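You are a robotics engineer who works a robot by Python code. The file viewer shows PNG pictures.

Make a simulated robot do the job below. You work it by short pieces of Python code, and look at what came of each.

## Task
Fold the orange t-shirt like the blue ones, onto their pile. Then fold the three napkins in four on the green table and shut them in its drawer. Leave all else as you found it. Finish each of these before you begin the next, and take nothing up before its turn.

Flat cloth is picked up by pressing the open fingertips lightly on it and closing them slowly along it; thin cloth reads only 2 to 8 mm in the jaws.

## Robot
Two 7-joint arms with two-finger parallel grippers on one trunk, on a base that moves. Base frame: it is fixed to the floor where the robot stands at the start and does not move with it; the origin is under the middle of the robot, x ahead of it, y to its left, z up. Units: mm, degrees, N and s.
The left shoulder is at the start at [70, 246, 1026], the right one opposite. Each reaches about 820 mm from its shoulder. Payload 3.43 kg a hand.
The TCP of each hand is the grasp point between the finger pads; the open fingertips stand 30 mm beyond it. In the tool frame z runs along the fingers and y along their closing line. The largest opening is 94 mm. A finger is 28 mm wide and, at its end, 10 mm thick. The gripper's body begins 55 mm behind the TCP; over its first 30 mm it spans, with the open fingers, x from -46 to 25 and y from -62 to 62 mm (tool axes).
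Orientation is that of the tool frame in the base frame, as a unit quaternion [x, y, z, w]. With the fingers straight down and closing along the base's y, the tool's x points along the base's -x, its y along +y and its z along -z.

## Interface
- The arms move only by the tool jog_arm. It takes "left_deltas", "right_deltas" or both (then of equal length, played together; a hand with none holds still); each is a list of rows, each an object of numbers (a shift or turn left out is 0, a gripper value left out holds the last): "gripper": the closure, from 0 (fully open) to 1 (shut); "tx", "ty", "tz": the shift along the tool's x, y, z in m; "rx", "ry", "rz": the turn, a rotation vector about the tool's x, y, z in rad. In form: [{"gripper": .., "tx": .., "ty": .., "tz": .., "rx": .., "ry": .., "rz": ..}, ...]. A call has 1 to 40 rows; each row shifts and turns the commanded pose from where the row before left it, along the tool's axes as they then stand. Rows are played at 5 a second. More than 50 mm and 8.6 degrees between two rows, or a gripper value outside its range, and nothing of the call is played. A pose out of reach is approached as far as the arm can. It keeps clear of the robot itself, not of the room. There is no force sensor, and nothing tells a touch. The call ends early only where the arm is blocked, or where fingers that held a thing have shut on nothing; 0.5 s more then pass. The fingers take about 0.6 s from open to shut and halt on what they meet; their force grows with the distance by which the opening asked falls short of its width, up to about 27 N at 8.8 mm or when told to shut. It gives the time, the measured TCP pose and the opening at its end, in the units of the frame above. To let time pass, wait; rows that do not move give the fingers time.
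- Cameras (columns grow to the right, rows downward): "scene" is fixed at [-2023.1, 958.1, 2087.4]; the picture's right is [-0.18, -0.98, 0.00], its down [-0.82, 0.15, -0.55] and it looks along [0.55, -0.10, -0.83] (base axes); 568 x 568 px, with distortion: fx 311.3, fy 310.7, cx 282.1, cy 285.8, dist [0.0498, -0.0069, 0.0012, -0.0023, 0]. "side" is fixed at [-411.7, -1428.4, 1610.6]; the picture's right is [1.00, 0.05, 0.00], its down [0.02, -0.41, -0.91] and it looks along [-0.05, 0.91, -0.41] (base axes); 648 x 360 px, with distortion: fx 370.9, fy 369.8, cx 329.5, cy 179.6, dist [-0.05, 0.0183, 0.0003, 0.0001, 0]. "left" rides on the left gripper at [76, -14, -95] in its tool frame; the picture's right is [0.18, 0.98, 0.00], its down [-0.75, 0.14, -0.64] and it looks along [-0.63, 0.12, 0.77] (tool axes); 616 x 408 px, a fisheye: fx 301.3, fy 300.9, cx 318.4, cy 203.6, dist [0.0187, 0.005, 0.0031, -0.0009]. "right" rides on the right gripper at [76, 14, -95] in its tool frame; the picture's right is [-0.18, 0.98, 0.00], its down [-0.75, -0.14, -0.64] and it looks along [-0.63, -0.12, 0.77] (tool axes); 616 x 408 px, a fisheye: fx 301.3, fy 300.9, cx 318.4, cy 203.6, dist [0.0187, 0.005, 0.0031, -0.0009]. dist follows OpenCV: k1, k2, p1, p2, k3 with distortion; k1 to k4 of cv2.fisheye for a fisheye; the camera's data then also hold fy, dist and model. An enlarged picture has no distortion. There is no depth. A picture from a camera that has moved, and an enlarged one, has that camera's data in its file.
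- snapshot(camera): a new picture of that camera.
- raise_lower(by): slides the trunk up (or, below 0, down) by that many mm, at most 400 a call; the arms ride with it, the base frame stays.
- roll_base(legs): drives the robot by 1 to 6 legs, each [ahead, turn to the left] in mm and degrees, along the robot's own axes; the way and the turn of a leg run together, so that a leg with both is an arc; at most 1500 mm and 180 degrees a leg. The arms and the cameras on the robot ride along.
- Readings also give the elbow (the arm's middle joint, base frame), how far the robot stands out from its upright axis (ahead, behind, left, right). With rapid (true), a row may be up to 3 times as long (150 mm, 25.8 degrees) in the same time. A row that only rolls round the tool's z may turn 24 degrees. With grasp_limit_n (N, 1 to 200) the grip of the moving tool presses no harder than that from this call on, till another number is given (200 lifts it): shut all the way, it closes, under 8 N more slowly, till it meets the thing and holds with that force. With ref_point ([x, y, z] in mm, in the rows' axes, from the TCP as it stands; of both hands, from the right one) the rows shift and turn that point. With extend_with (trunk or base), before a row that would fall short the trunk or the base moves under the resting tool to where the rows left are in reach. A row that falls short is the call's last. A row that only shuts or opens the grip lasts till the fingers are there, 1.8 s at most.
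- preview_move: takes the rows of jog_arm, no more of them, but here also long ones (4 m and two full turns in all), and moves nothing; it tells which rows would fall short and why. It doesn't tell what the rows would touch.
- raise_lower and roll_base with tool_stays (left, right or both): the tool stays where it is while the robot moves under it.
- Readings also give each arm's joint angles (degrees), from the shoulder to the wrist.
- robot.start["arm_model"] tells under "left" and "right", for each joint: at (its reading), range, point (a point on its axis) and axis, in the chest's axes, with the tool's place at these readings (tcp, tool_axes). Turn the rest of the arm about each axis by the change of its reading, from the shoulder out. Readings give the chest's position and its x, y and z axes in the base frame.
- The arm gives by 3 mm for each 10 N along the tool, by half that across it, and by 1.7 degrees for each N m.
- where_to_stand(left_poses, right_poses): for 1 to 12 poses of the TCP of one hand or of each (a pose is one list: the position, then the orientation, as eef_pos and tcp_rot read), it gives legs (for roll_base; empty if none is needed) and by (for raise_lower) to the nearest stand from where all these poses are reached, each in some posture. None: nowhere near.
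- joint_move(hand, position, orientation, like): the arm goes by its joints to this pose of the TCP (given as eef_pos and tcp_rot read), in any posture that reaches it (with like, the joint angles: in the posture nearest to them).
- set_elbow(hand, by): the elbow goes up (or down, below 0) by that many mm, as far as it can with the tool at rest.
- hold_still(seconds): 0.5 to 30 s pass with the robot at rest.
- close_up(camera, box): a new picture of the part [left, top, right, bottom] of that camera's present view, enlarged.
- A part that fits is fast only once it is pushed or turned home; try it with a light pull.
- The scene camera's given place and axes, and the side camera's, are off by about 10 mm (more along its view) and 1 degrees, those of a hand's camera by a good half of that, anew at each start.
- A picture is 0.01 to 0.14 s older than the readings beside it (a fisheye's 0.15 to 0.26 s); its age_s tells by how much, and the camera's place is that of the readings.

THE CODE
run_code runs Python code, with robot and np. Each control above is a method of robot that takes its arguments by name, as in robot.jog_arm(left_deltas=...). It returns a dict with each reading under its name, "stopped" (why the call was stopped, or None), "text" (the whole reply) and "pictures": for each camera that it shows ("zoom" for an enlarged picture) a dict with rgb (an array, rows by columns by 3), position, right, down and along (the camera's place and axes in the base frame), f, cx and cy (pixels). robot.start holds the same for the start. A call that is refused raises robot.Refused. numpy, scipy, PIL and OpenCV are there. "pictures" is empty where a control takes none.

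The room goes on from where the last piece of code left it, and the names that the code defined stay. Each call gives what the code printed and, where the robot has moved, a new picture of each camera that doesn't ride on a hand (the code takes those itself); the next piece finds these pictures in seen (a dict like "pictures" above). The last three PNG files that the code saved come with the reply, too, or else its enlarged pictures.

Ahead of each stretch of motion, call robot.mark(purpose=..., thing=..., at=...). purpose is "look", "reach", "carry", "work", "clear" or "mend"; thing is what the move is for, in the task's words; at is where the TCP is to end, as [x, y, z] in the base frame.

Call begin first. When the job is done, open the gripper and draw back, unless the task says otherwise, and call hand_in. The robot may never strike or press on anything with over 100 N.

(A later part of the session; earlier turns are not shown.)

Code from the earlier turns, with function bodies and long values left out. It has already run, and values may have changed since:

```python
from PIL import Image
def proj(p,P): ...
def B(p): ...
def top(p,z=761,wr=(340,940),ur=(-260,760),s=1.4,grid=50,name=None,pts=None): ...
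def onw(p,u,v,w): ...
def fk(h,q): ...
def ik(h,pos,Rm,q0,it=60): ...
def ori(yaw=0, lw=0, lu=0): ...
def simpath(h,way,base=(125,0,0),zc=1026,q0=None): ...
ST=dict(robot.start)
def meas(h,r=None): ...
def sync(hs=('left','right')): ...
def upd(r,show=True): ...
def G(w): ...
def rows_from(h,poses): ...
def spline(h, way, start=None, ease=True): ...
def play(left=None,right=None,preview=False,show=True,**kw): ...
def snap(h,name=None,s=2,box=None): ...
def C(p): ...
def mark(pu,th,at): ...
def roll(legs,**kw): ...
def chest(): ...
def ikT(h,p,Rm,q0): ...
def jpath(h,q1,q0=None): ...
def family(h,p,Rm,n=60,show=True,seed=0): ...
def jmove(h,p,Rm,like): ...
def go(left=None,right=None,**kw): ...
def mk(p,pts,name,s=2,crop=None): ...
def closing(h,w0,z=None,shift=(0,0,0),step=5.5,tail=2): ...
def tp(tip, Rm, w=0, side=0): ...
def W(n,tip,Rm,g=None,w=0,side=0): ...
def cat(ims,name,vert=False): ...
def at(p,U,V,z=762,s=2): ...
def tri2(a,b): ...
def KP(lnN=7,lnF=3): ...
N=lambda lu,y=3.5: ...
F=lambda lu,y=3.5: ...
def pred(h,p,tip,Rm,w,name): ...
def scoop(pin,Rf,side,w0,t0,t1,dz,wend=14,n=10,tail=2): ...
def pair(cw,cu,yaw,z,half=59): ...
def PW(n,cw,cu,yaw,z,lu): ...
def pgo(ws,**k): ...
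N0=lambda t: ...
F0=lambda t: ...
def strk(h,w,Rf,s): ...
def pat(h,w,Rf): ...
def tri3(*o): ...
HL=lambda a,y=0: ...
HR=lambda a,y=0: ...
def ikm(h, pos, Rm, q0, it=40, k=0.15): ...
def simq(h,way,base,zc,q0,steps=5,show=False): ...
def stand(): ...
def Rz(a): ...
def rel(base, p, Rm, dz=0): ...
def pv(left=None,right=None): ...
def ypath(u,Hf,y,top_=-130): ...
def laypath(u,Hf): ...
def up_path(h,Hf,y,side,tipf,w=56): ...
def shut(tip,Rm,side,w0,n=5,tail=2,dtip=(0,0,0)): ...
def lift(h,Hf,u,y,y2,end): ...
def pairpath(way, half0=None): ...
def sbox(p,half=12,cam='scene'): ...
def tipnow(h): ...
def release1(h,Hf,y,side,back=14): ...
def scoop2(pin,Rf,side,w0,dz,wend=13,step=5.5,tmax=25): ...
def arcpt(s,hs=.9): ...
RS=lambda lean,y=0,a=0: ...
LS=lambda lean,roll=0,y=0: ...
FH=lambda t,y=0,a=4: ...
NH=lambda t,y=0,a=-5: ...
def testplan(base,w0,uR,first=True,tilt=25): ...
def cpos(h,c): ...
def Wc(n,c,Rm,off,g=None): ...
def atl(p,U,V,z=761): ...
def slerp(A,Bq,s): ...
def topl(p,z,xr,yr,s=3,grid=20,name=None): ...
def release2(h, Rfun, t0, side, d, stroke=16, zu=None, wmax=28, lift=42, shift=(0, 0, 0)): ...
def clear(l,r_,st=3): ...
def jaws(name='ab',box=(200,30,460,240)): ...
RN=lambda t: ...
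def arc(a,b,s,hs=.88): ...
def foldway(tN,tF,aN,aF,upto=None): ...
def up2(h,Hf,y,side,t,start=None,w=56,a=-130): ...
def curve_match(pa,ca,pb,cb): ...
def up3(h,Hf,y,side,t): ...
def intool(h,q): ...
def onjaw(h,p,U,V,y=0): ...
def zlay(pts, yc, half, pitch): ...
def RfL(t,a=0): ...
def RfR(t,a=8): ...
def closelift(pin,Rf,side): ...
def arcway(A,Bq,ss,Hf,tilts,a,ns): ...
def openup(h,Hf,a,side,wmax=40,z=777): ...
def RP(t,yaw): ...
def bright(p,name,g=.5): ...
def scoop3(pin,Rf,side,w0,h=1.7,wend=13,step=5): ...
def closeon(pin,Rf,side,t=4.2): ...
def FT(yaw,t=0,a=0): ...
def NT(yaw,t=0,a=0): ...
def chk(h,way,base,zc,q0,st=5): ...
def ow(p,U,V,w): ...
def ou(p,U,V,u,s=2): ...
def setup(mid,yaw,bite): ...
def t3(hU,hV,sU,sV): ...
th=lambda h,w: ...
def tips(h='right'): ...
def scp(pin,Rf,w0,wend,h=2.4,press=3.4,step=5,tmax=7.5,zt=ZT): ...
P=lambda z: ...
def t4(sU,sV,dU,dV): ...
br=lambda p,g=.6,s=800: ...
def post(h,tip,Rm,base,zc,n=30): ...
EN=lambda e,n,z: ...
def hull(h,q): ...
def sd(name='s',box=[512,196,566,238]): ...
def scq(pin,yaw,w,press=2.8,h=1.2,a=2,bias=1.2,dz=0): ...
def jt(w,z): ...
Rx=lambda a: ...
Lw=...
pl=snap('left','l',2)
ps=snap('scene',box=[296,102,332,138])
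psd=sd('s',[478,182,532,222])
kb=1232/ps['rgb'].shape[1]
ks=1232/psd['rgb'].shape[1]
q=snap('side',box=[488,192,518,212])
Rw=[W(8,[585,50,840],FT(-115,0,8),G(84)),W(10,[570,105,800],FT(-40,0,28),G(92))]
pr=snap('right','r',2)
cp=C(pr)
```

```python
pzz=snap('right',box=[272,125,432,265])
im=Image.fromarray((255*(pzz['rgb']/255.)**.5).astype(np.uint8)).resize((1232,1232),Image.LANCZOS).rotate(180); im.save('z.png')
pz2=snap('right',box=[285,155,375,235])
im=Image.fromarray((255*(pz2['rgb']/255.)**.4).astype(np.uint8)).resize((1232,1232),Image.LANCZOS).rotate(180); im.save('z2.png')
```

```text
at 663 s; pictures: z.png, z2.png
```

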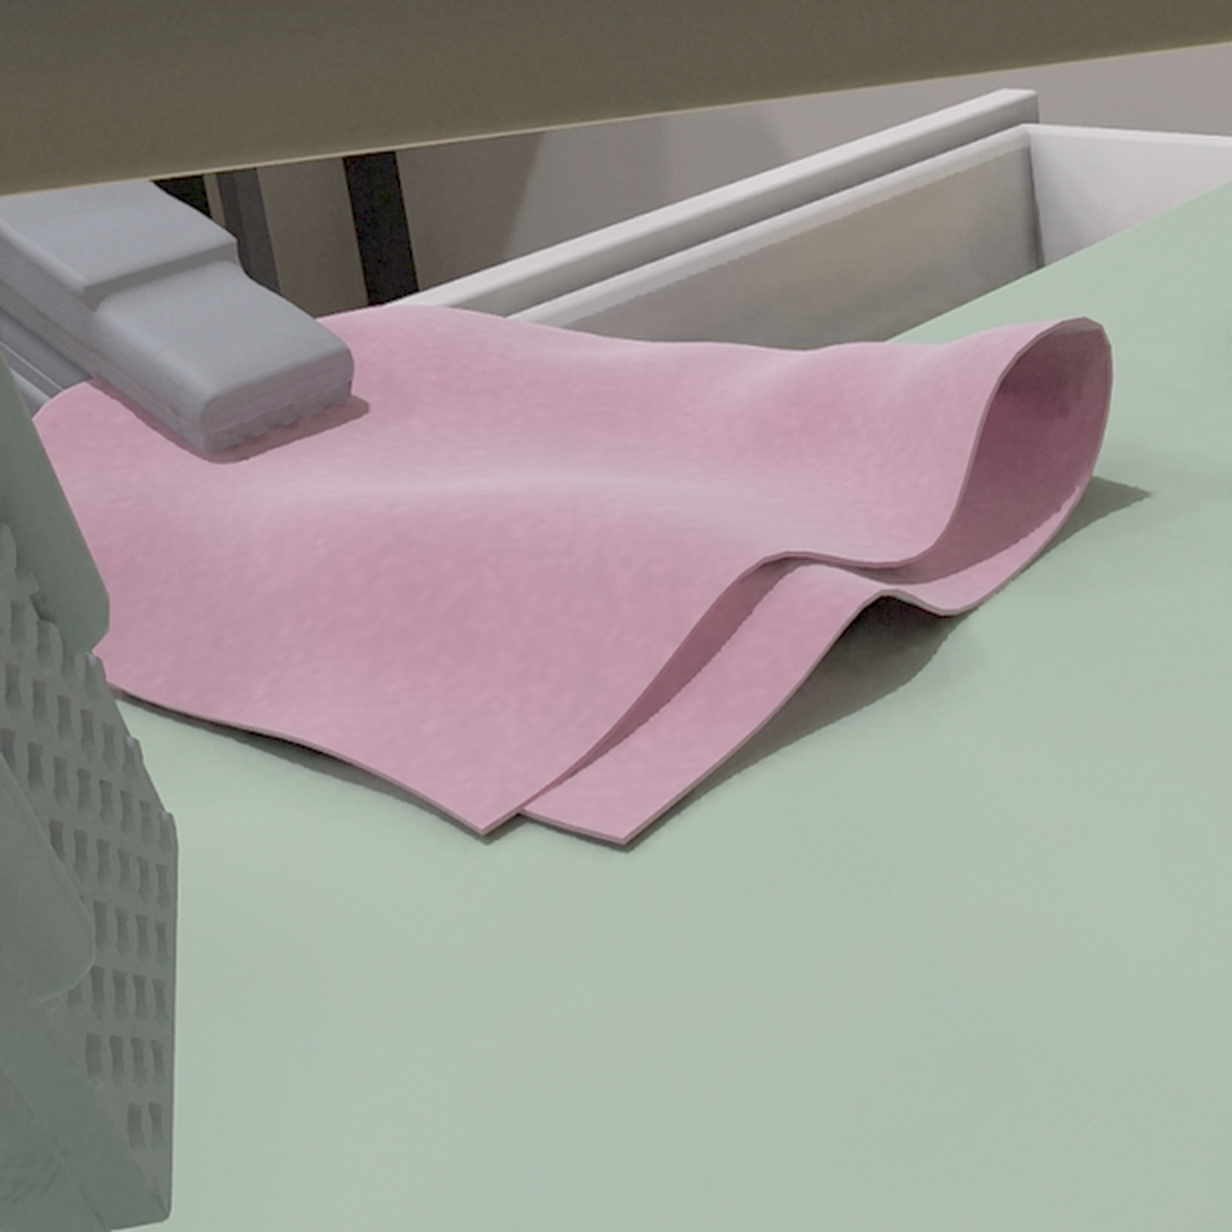

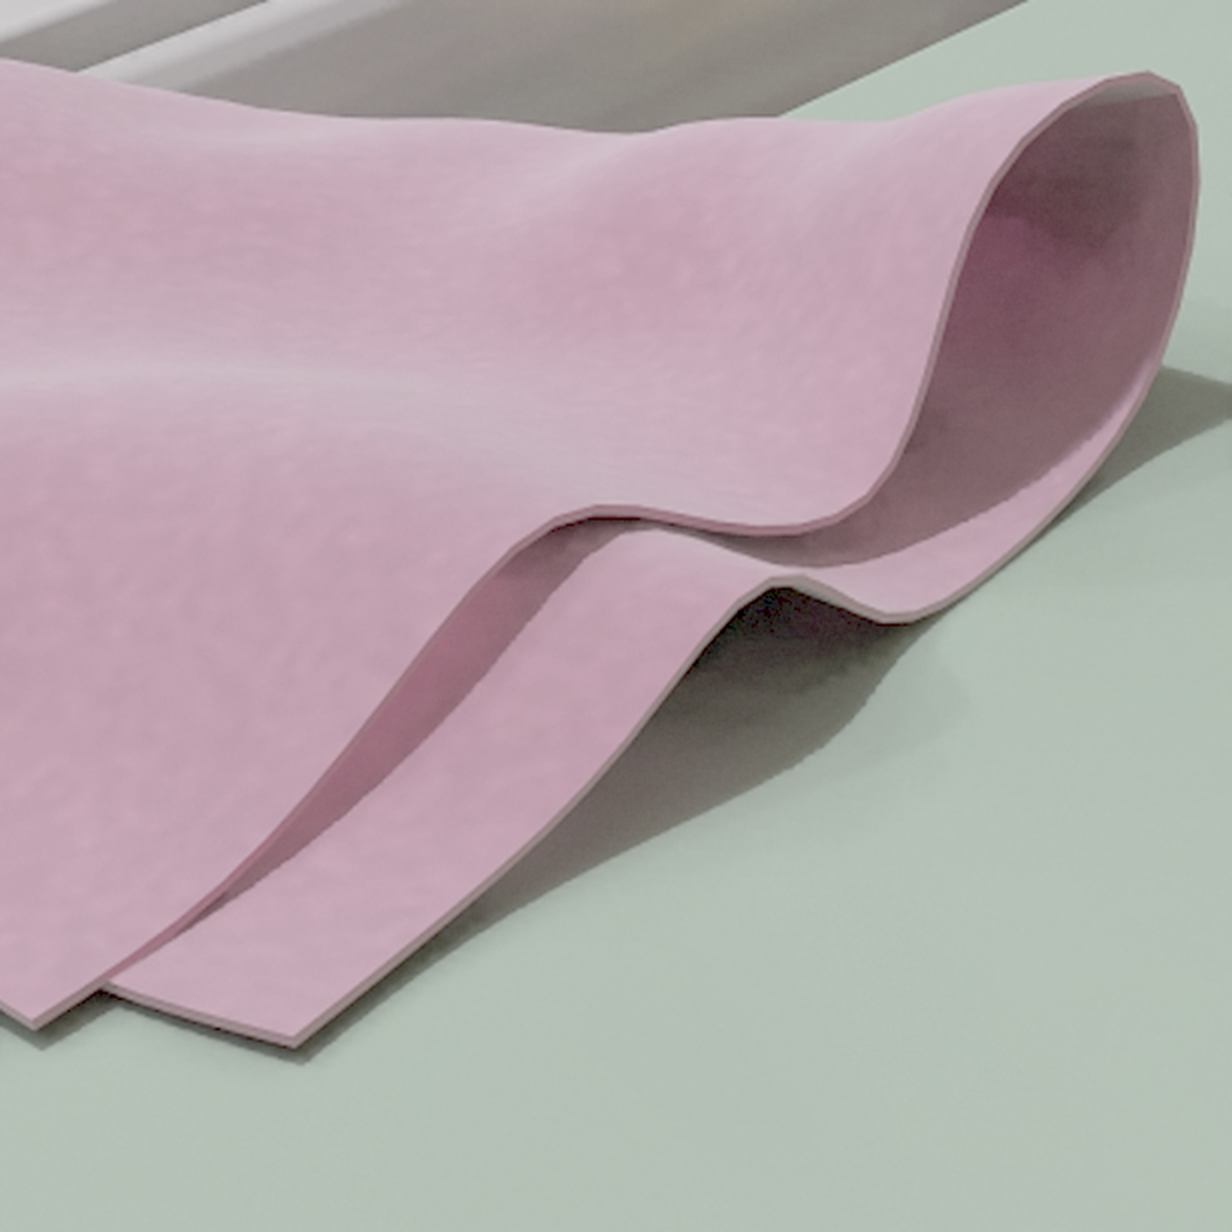

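```python
Lw=[W(3,[378,204,808],HL(-65)),W(4,[394,215,850],HL(-62))]
mark('mend','pink napkin',Lw[-1][1])
r=go(spline('left',Lw),None)
pl=snap('left','l',2)
ps=snap('scene',box=[294,100,330,136]); bright(ps,'a',.7)
pzz=snap('right',box=[272,135,432,275])
im=Image.fromarray((255*(pzz['rgb']/255.)**.5).astype(np.uint8)).resize((1232,1232),Image.LANCZOS).rotate(180); im.save('z.png')
```

```text
t 664.5 stopped None base [-60.1  28.4] 54.0 chest z 1026.2
  left [367.2 215.  863.7] err [-0.3 -0.  -0.4] 0.2 w 6.4 q [78, 3, 87, 106, 4, 65, 141] elb [-38. 452. 962.]
  right [580.1  96.8 828.5] err [-0.7  0.8  2. ] 1.4 w 91.2 q [127, 93, 49, 92, -32, -102, -58] elb [ 425. -214. 1016.]
at 665 s; pictures: scene, side, l.png, a.png, z.png
```

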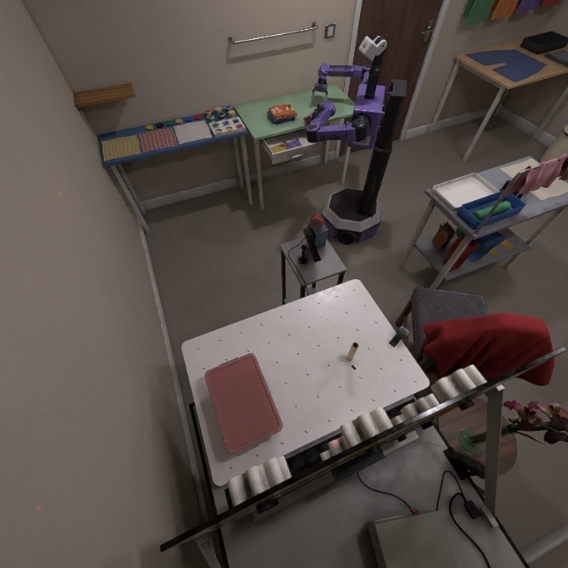

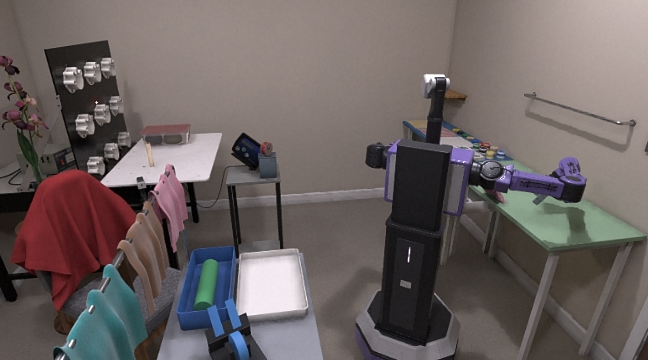

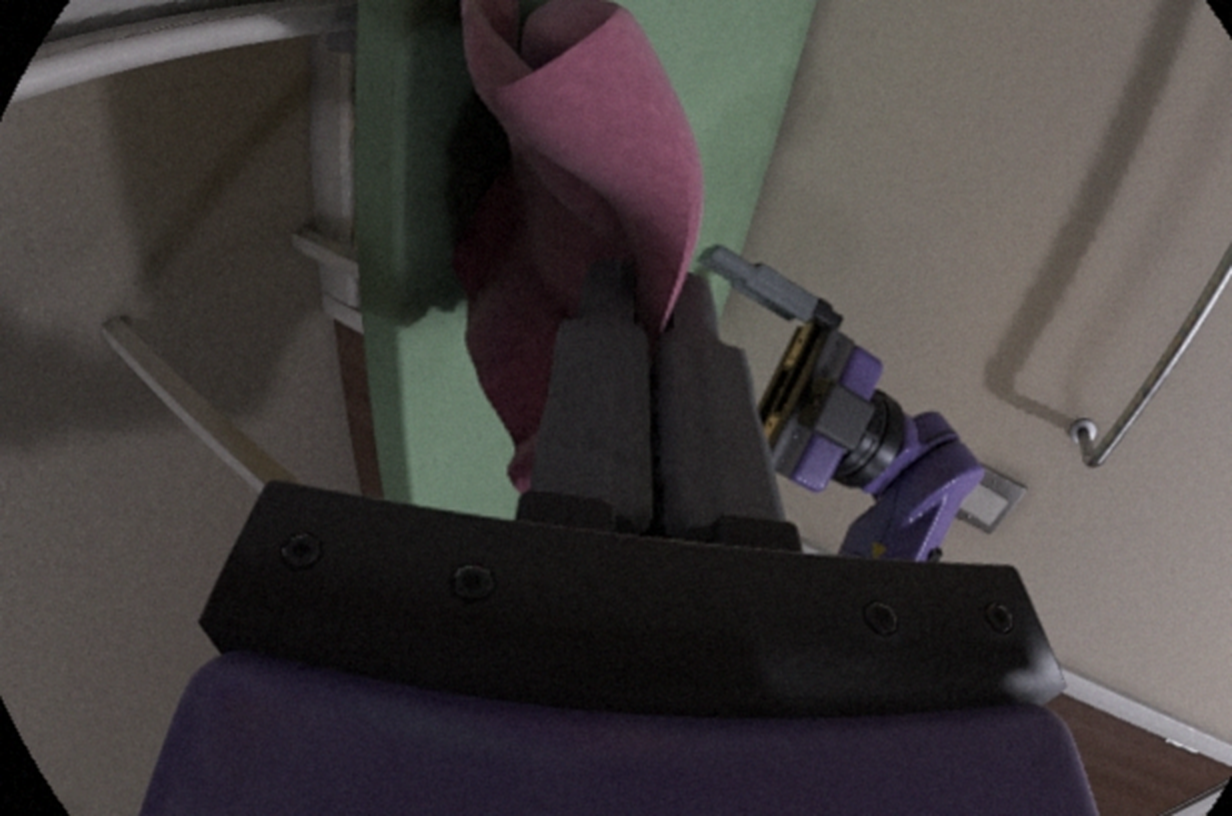

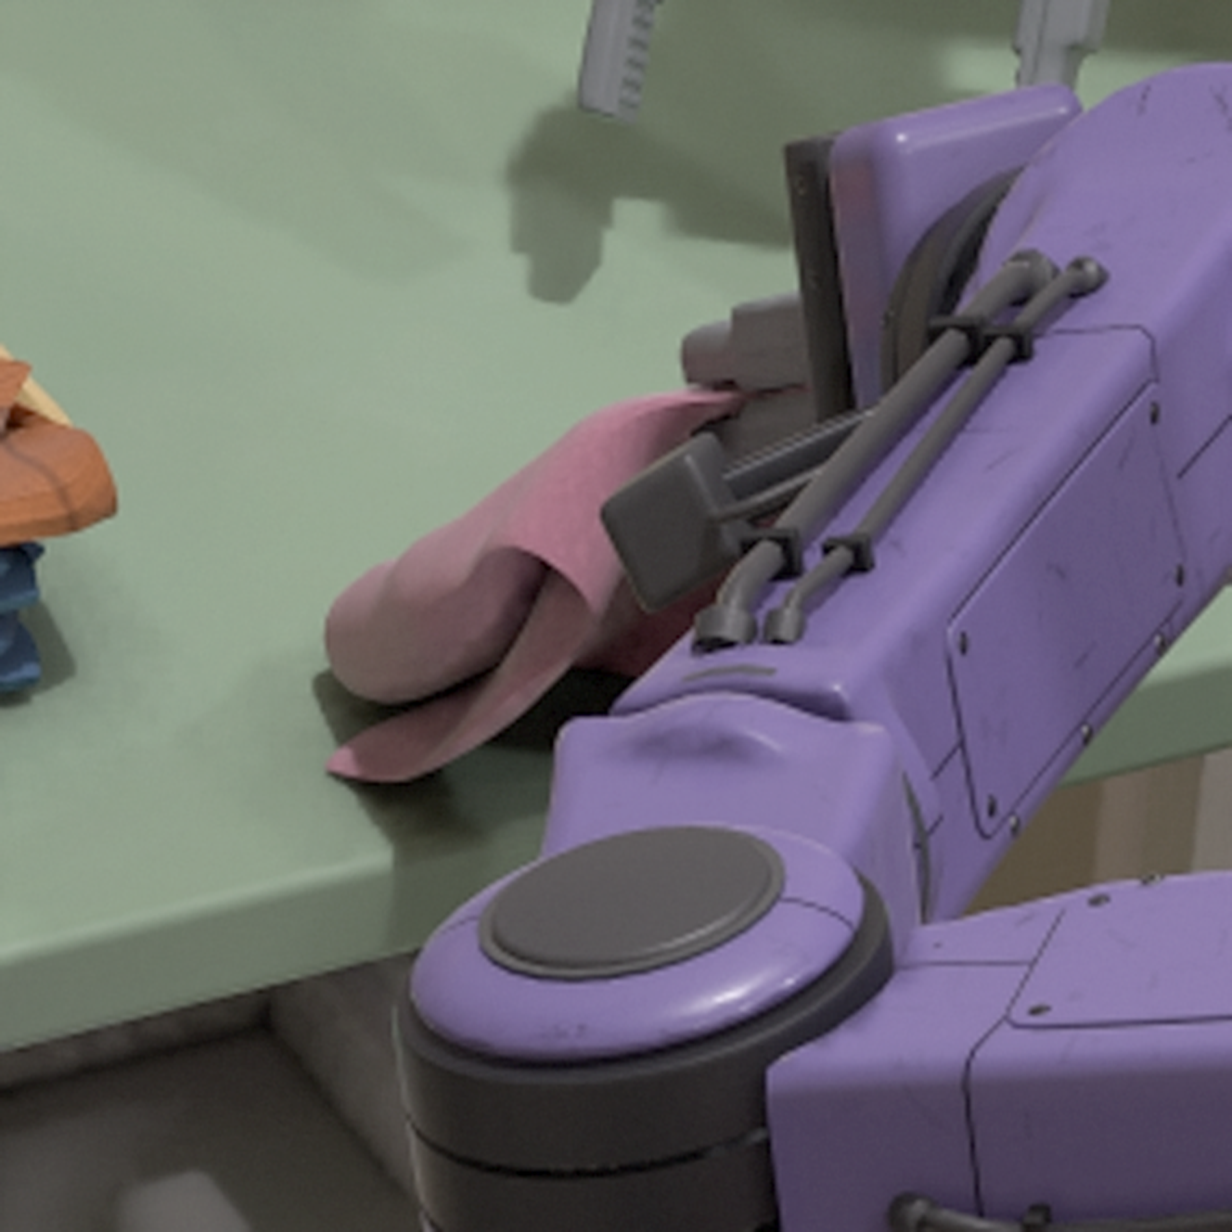

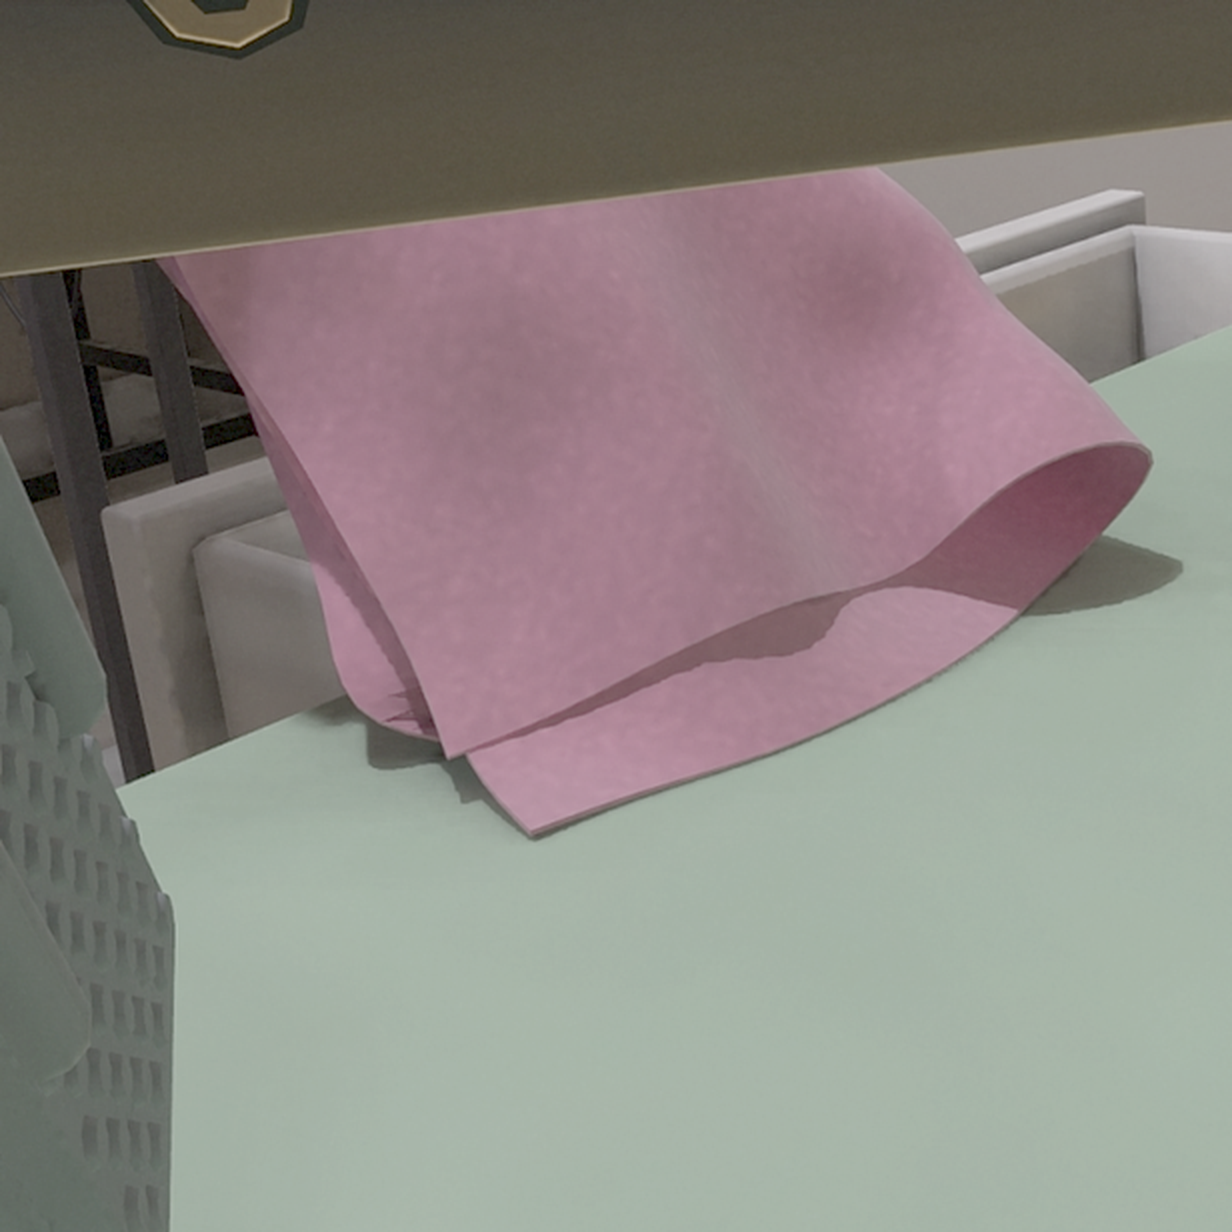

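```python
ims=[snap('left',box=[170,0,380,260]) for _ in range(4)]; plz=ims[0]
a=np.mean([i['rgb'].astype(float) for i in ims],0)
Image.fromarray((255*np.clip(a/150,0,1)**.45).astype(np.uint8)).resize((1232,1232),Image.LANCZOS).rotate(90).save('z.png')
pz2=snap('right',box=[345,160,415,230])
Image.fromarray((255*(pz2['rgb']/255.)**.5).astype(np.uint8)).resize((1232,1232),Image.LANCZOS).rotate(180).save('z2.png')
psd=sd('s',[476,182,520,214])
```

```text
at 665 s; pictures: z.png, z2.png, s.png
```

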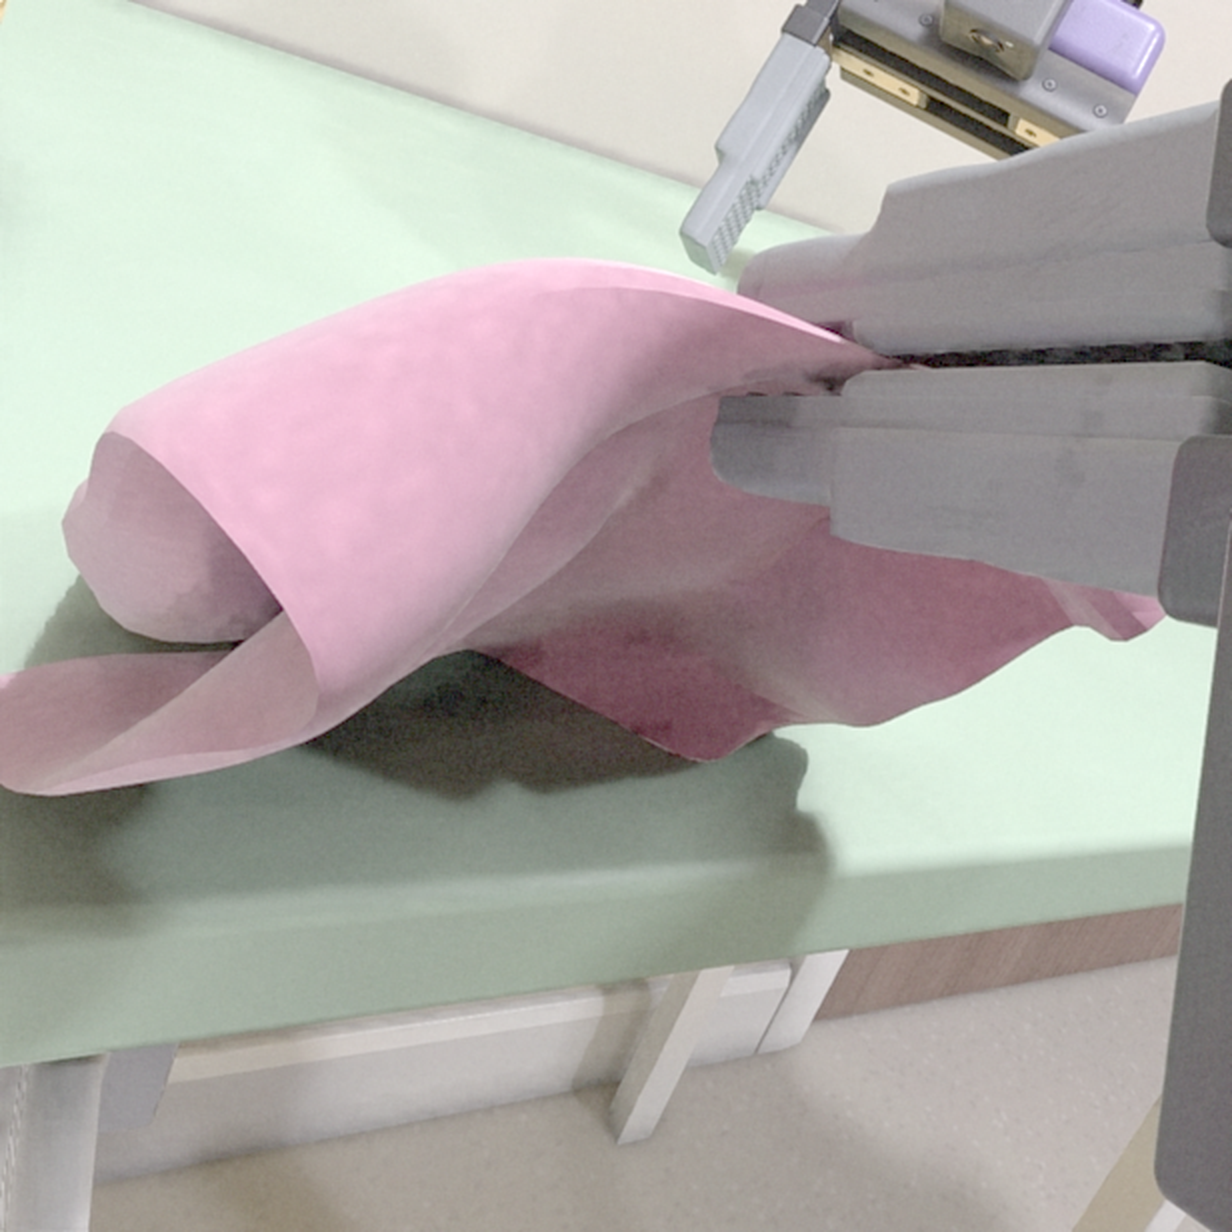

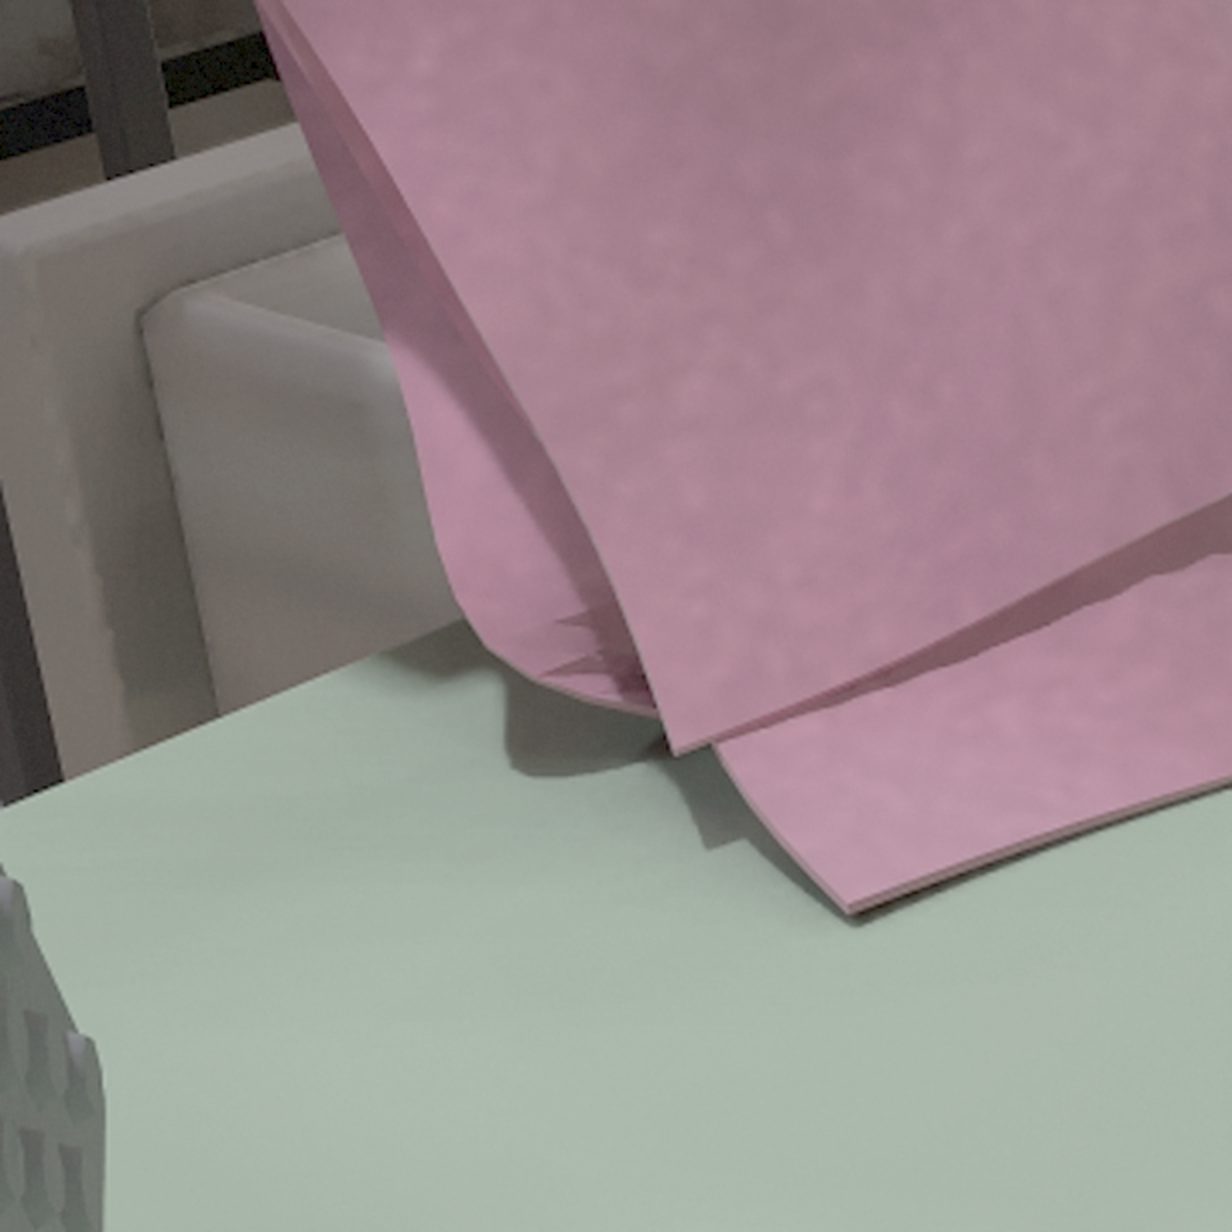

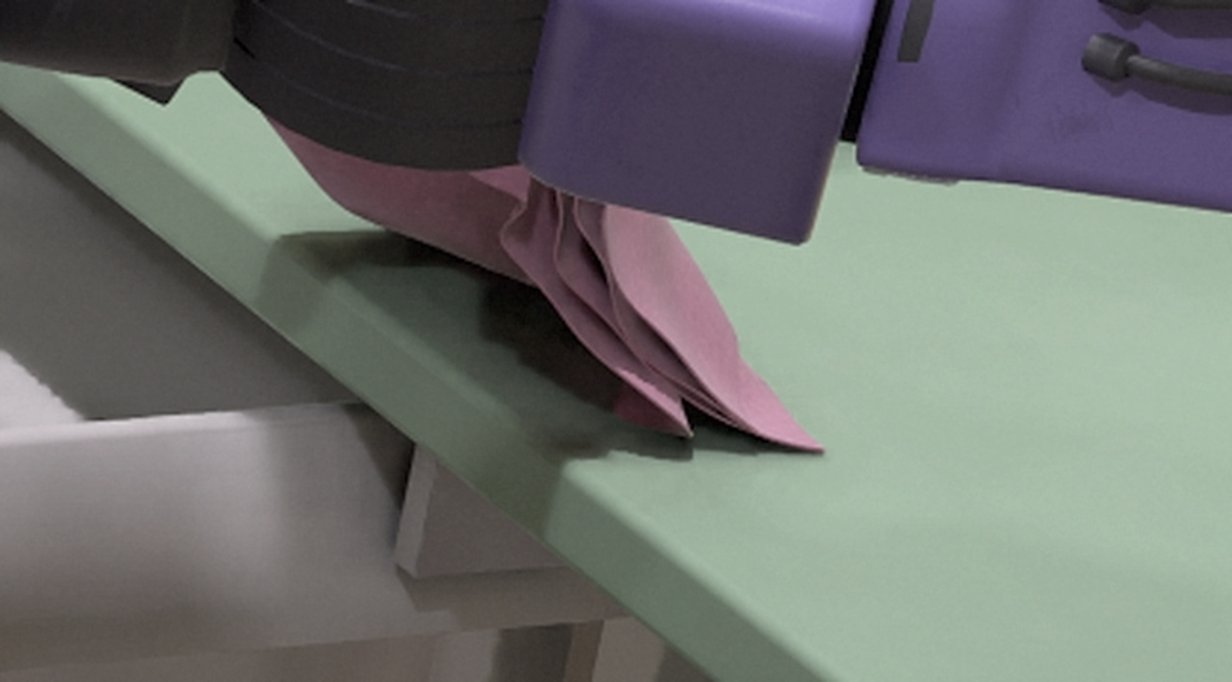

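```python
kz=1232/plz['rgb'].shape[1]; ks=1232/psd['rgb'].shape[1]; kb=1232/ps['rgb'].shape[1]
for q in [(710,760),(500,655),(600,708),(780,725),(870,725),(1070,627),(1120,640)]:
    print(q,at(plz,1232-q[1],q[0],761,kz).round(),tri2((plz,1232-q[1],q[0],kz),(psd,620,410,ks)))
print('C1 side',at(psd,690,435,761,ks).round(),'C3',at(psd,823,452,760,ks).round(),'F1',at(ps,328,768,761,kb).round())
k2=1232/pz2['rgb'].shape[1]
for q in [(465,615),(540,680),(655,715)]:
    print(q,tri2((pz2,1232-q[0],1232-q[1],k2),(psd,690,435,ks)))
print(tri2((pz2,1232-850,1232-912,k2),(psd,823,452,ks)),tri2((pz2,1232-677,1232-752,k2),(psd,745,430,ks)))
```

```text
(710, 760) [426. 184. 761.] (array([426.1, 184.1, 760.5]), [0.0, 0.0])
(500, 655) [454. 217. 761.] (array([454.7, 214.6, 749.7]), [8.4, 8.4])
(600, 708) [439. 202. 761.] (array([440.8, 199.8, 754.6]), [4.1, 4.1])
(780, 725) [435. 166. 761.] (array([421.5, 175. , 768.2]), [3.4, 3.4])
(870, 725) [435. 144. 761.] (array([412.5, 162.9, 775.4]), [3.8, 3.8])
(1070, 627) [478.  53. 761.] (array([397.9, 137.2, 798.3]), [13.4, 13.4])
(1120, 640) [473.  36. 761.] (array([392.3, 130.5, 801.3]), [12.4, 12.4])
C1 side [434. 169. 761.] C3 [462. 157. 760.] F1 [437. 292. 761.]
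(465, 615) (array([426.4, 159.9, 769. ]), [2.6, 2.6])
(540, 680) (array([429.5, 163.1, 765.6]), [1.3, 1.3])
(655, 715) (array([433.7, 168.4, 762.4]), [1.1, 1.1])
(array([462.6, 159.2, 760.3]), [1.2, 1.2]) (array([443.8, 162.7, 765.1]), [0.5, 0.5])
at 665 s; pictures: none, as the robot has not moved
```

```python
Lw=[W(3,[392,236,849],Rx(10)@HL(-62)),W(5,[384,312,844],Rx(10)@HL(-60)),W(4,[366,348,822],Rx(3)@HL(-57)),W(4,[352,356,783],HL(-52))]
print(simq('left',[(w[1],w[2]) for w in Lw],stand(),1026,ST['left_joint angles'],5,True))
mark('carry','pink napkin',tp([274,356,672],HL(-8)))
r=go(spline('left',Lw),None)
pl=snap('left','l',2)
ps=snap('scene',box=[282,106,322,146]); bright(ps,'a',.7)
pzz=snap('right',box=[240,180,350,280])
Image.fromarray((255*(pzz['rgb']/255.)**.5).astype(np.uint8)).resize((1232,1232),Image.LANCZOS).rotate(180).save('z.png')
```

```text
left [366. 234. 863.] err 0.1 [ 71.   4.  91. 106.  -2.  71. 125.] marg 27.0 2 elbow [-48. 447. 933.] wrist [198. 218. 951.]
left [358. 309. 859.] err 0.0 [ 72.  14.  93. 106.   8.  62. 120.] marg 37.0 2 elbow [-88. 475. 938.] wrist [193. 293. 952.]
left [341. 347. 838.] err 0.2 [ 69.  20.  96. 106.  19.  56. 118.] marg 38.0 4 elbow [-121.  487.  930.] wrist [181. 342. 942.]
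left [328. 356. 801.] err 0.1 [ 68.  22.  94. 105.  24.  54. 116.] marg 39.0 4 elbow [-130.  488.  924.] wrist [179. 356. 918.]
(np.float64(0.19382028742771631), np.float64(26.81717852824116), array([ 68. ,  21.9,  94. , 104.6,  24.5,  54.3, 115.5]))
t 668.3 stopped None base [-60.1  28.4] 54.0 chest z 1026.3
  left [328.2 356.3 801.4] err [-0.1  0.3 -0.1] 0.3 w 6.4 q [79, 22, 83, 105, 27, 48, 128] elb [-121.  500.  970.]
  right [580.1  96.9 828.5] err [-0.7  0.9  2. ] 1.4 w 91.2 q [127, 93, 49, 92, -32, -102, -58] elb [ 425. -214. 1016.]
at 668 s; pictures: scene, side, l.png, a.png, z.png
```

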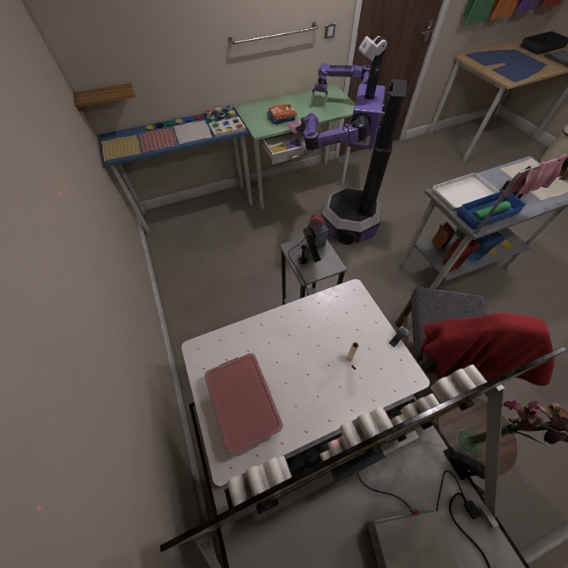

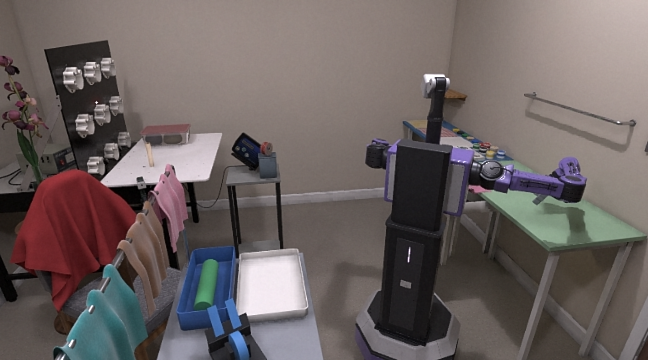

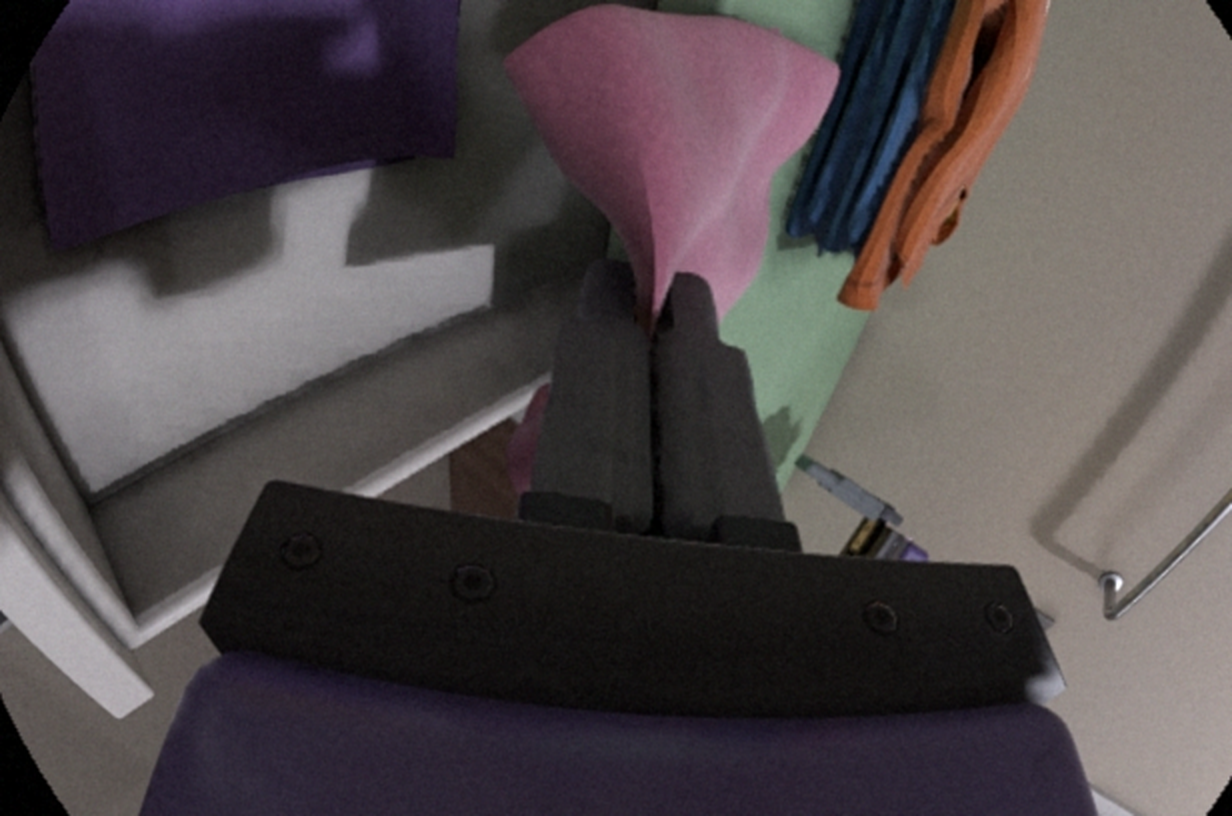

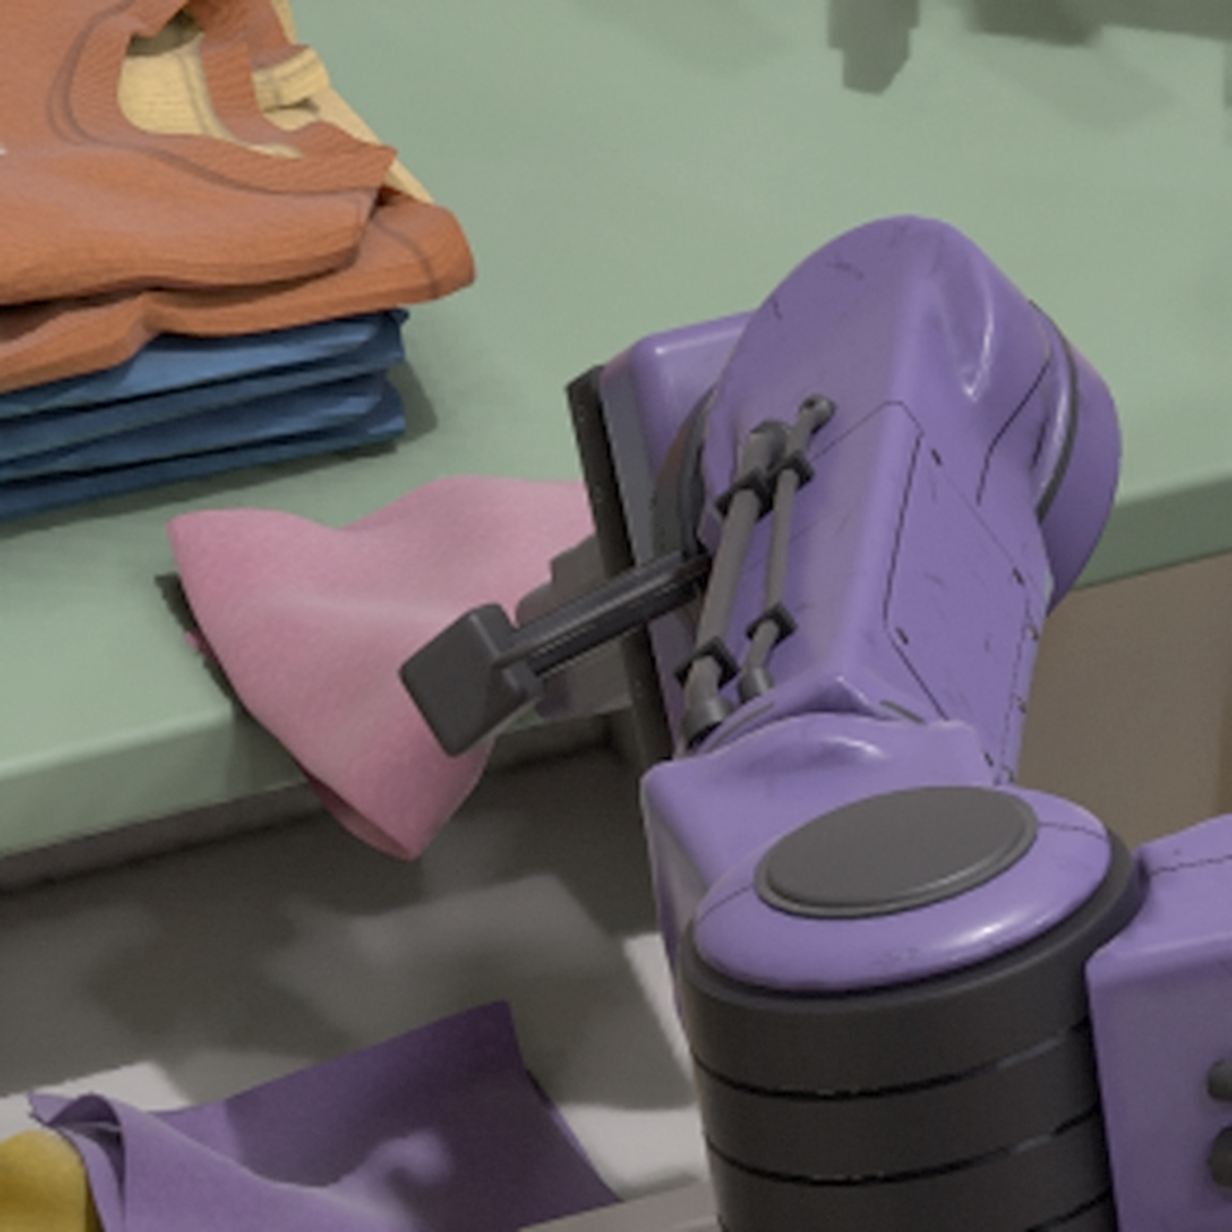

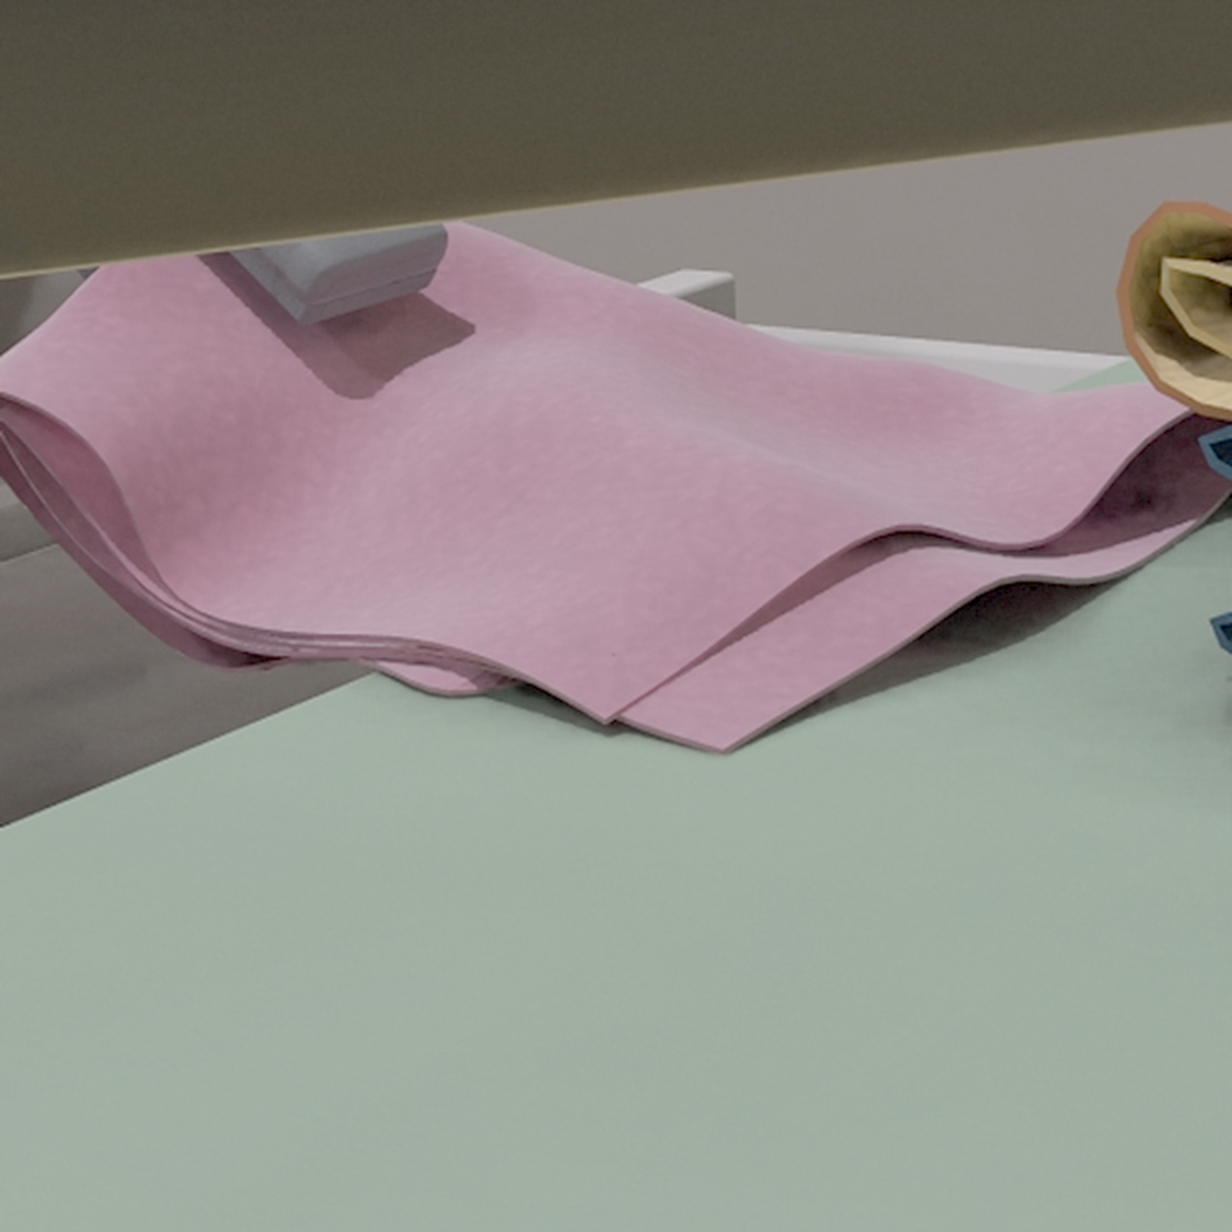

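```python
print(tipnow('left'), tipnow('right'))
p=snap('scene','s_a',2,box=[262,90,352,180]); bright(p,'s_a',0.7)
```

```text
[352. 356. 783.] [570. 105. 800.]
at 668 s; pictures: s_a.png
```

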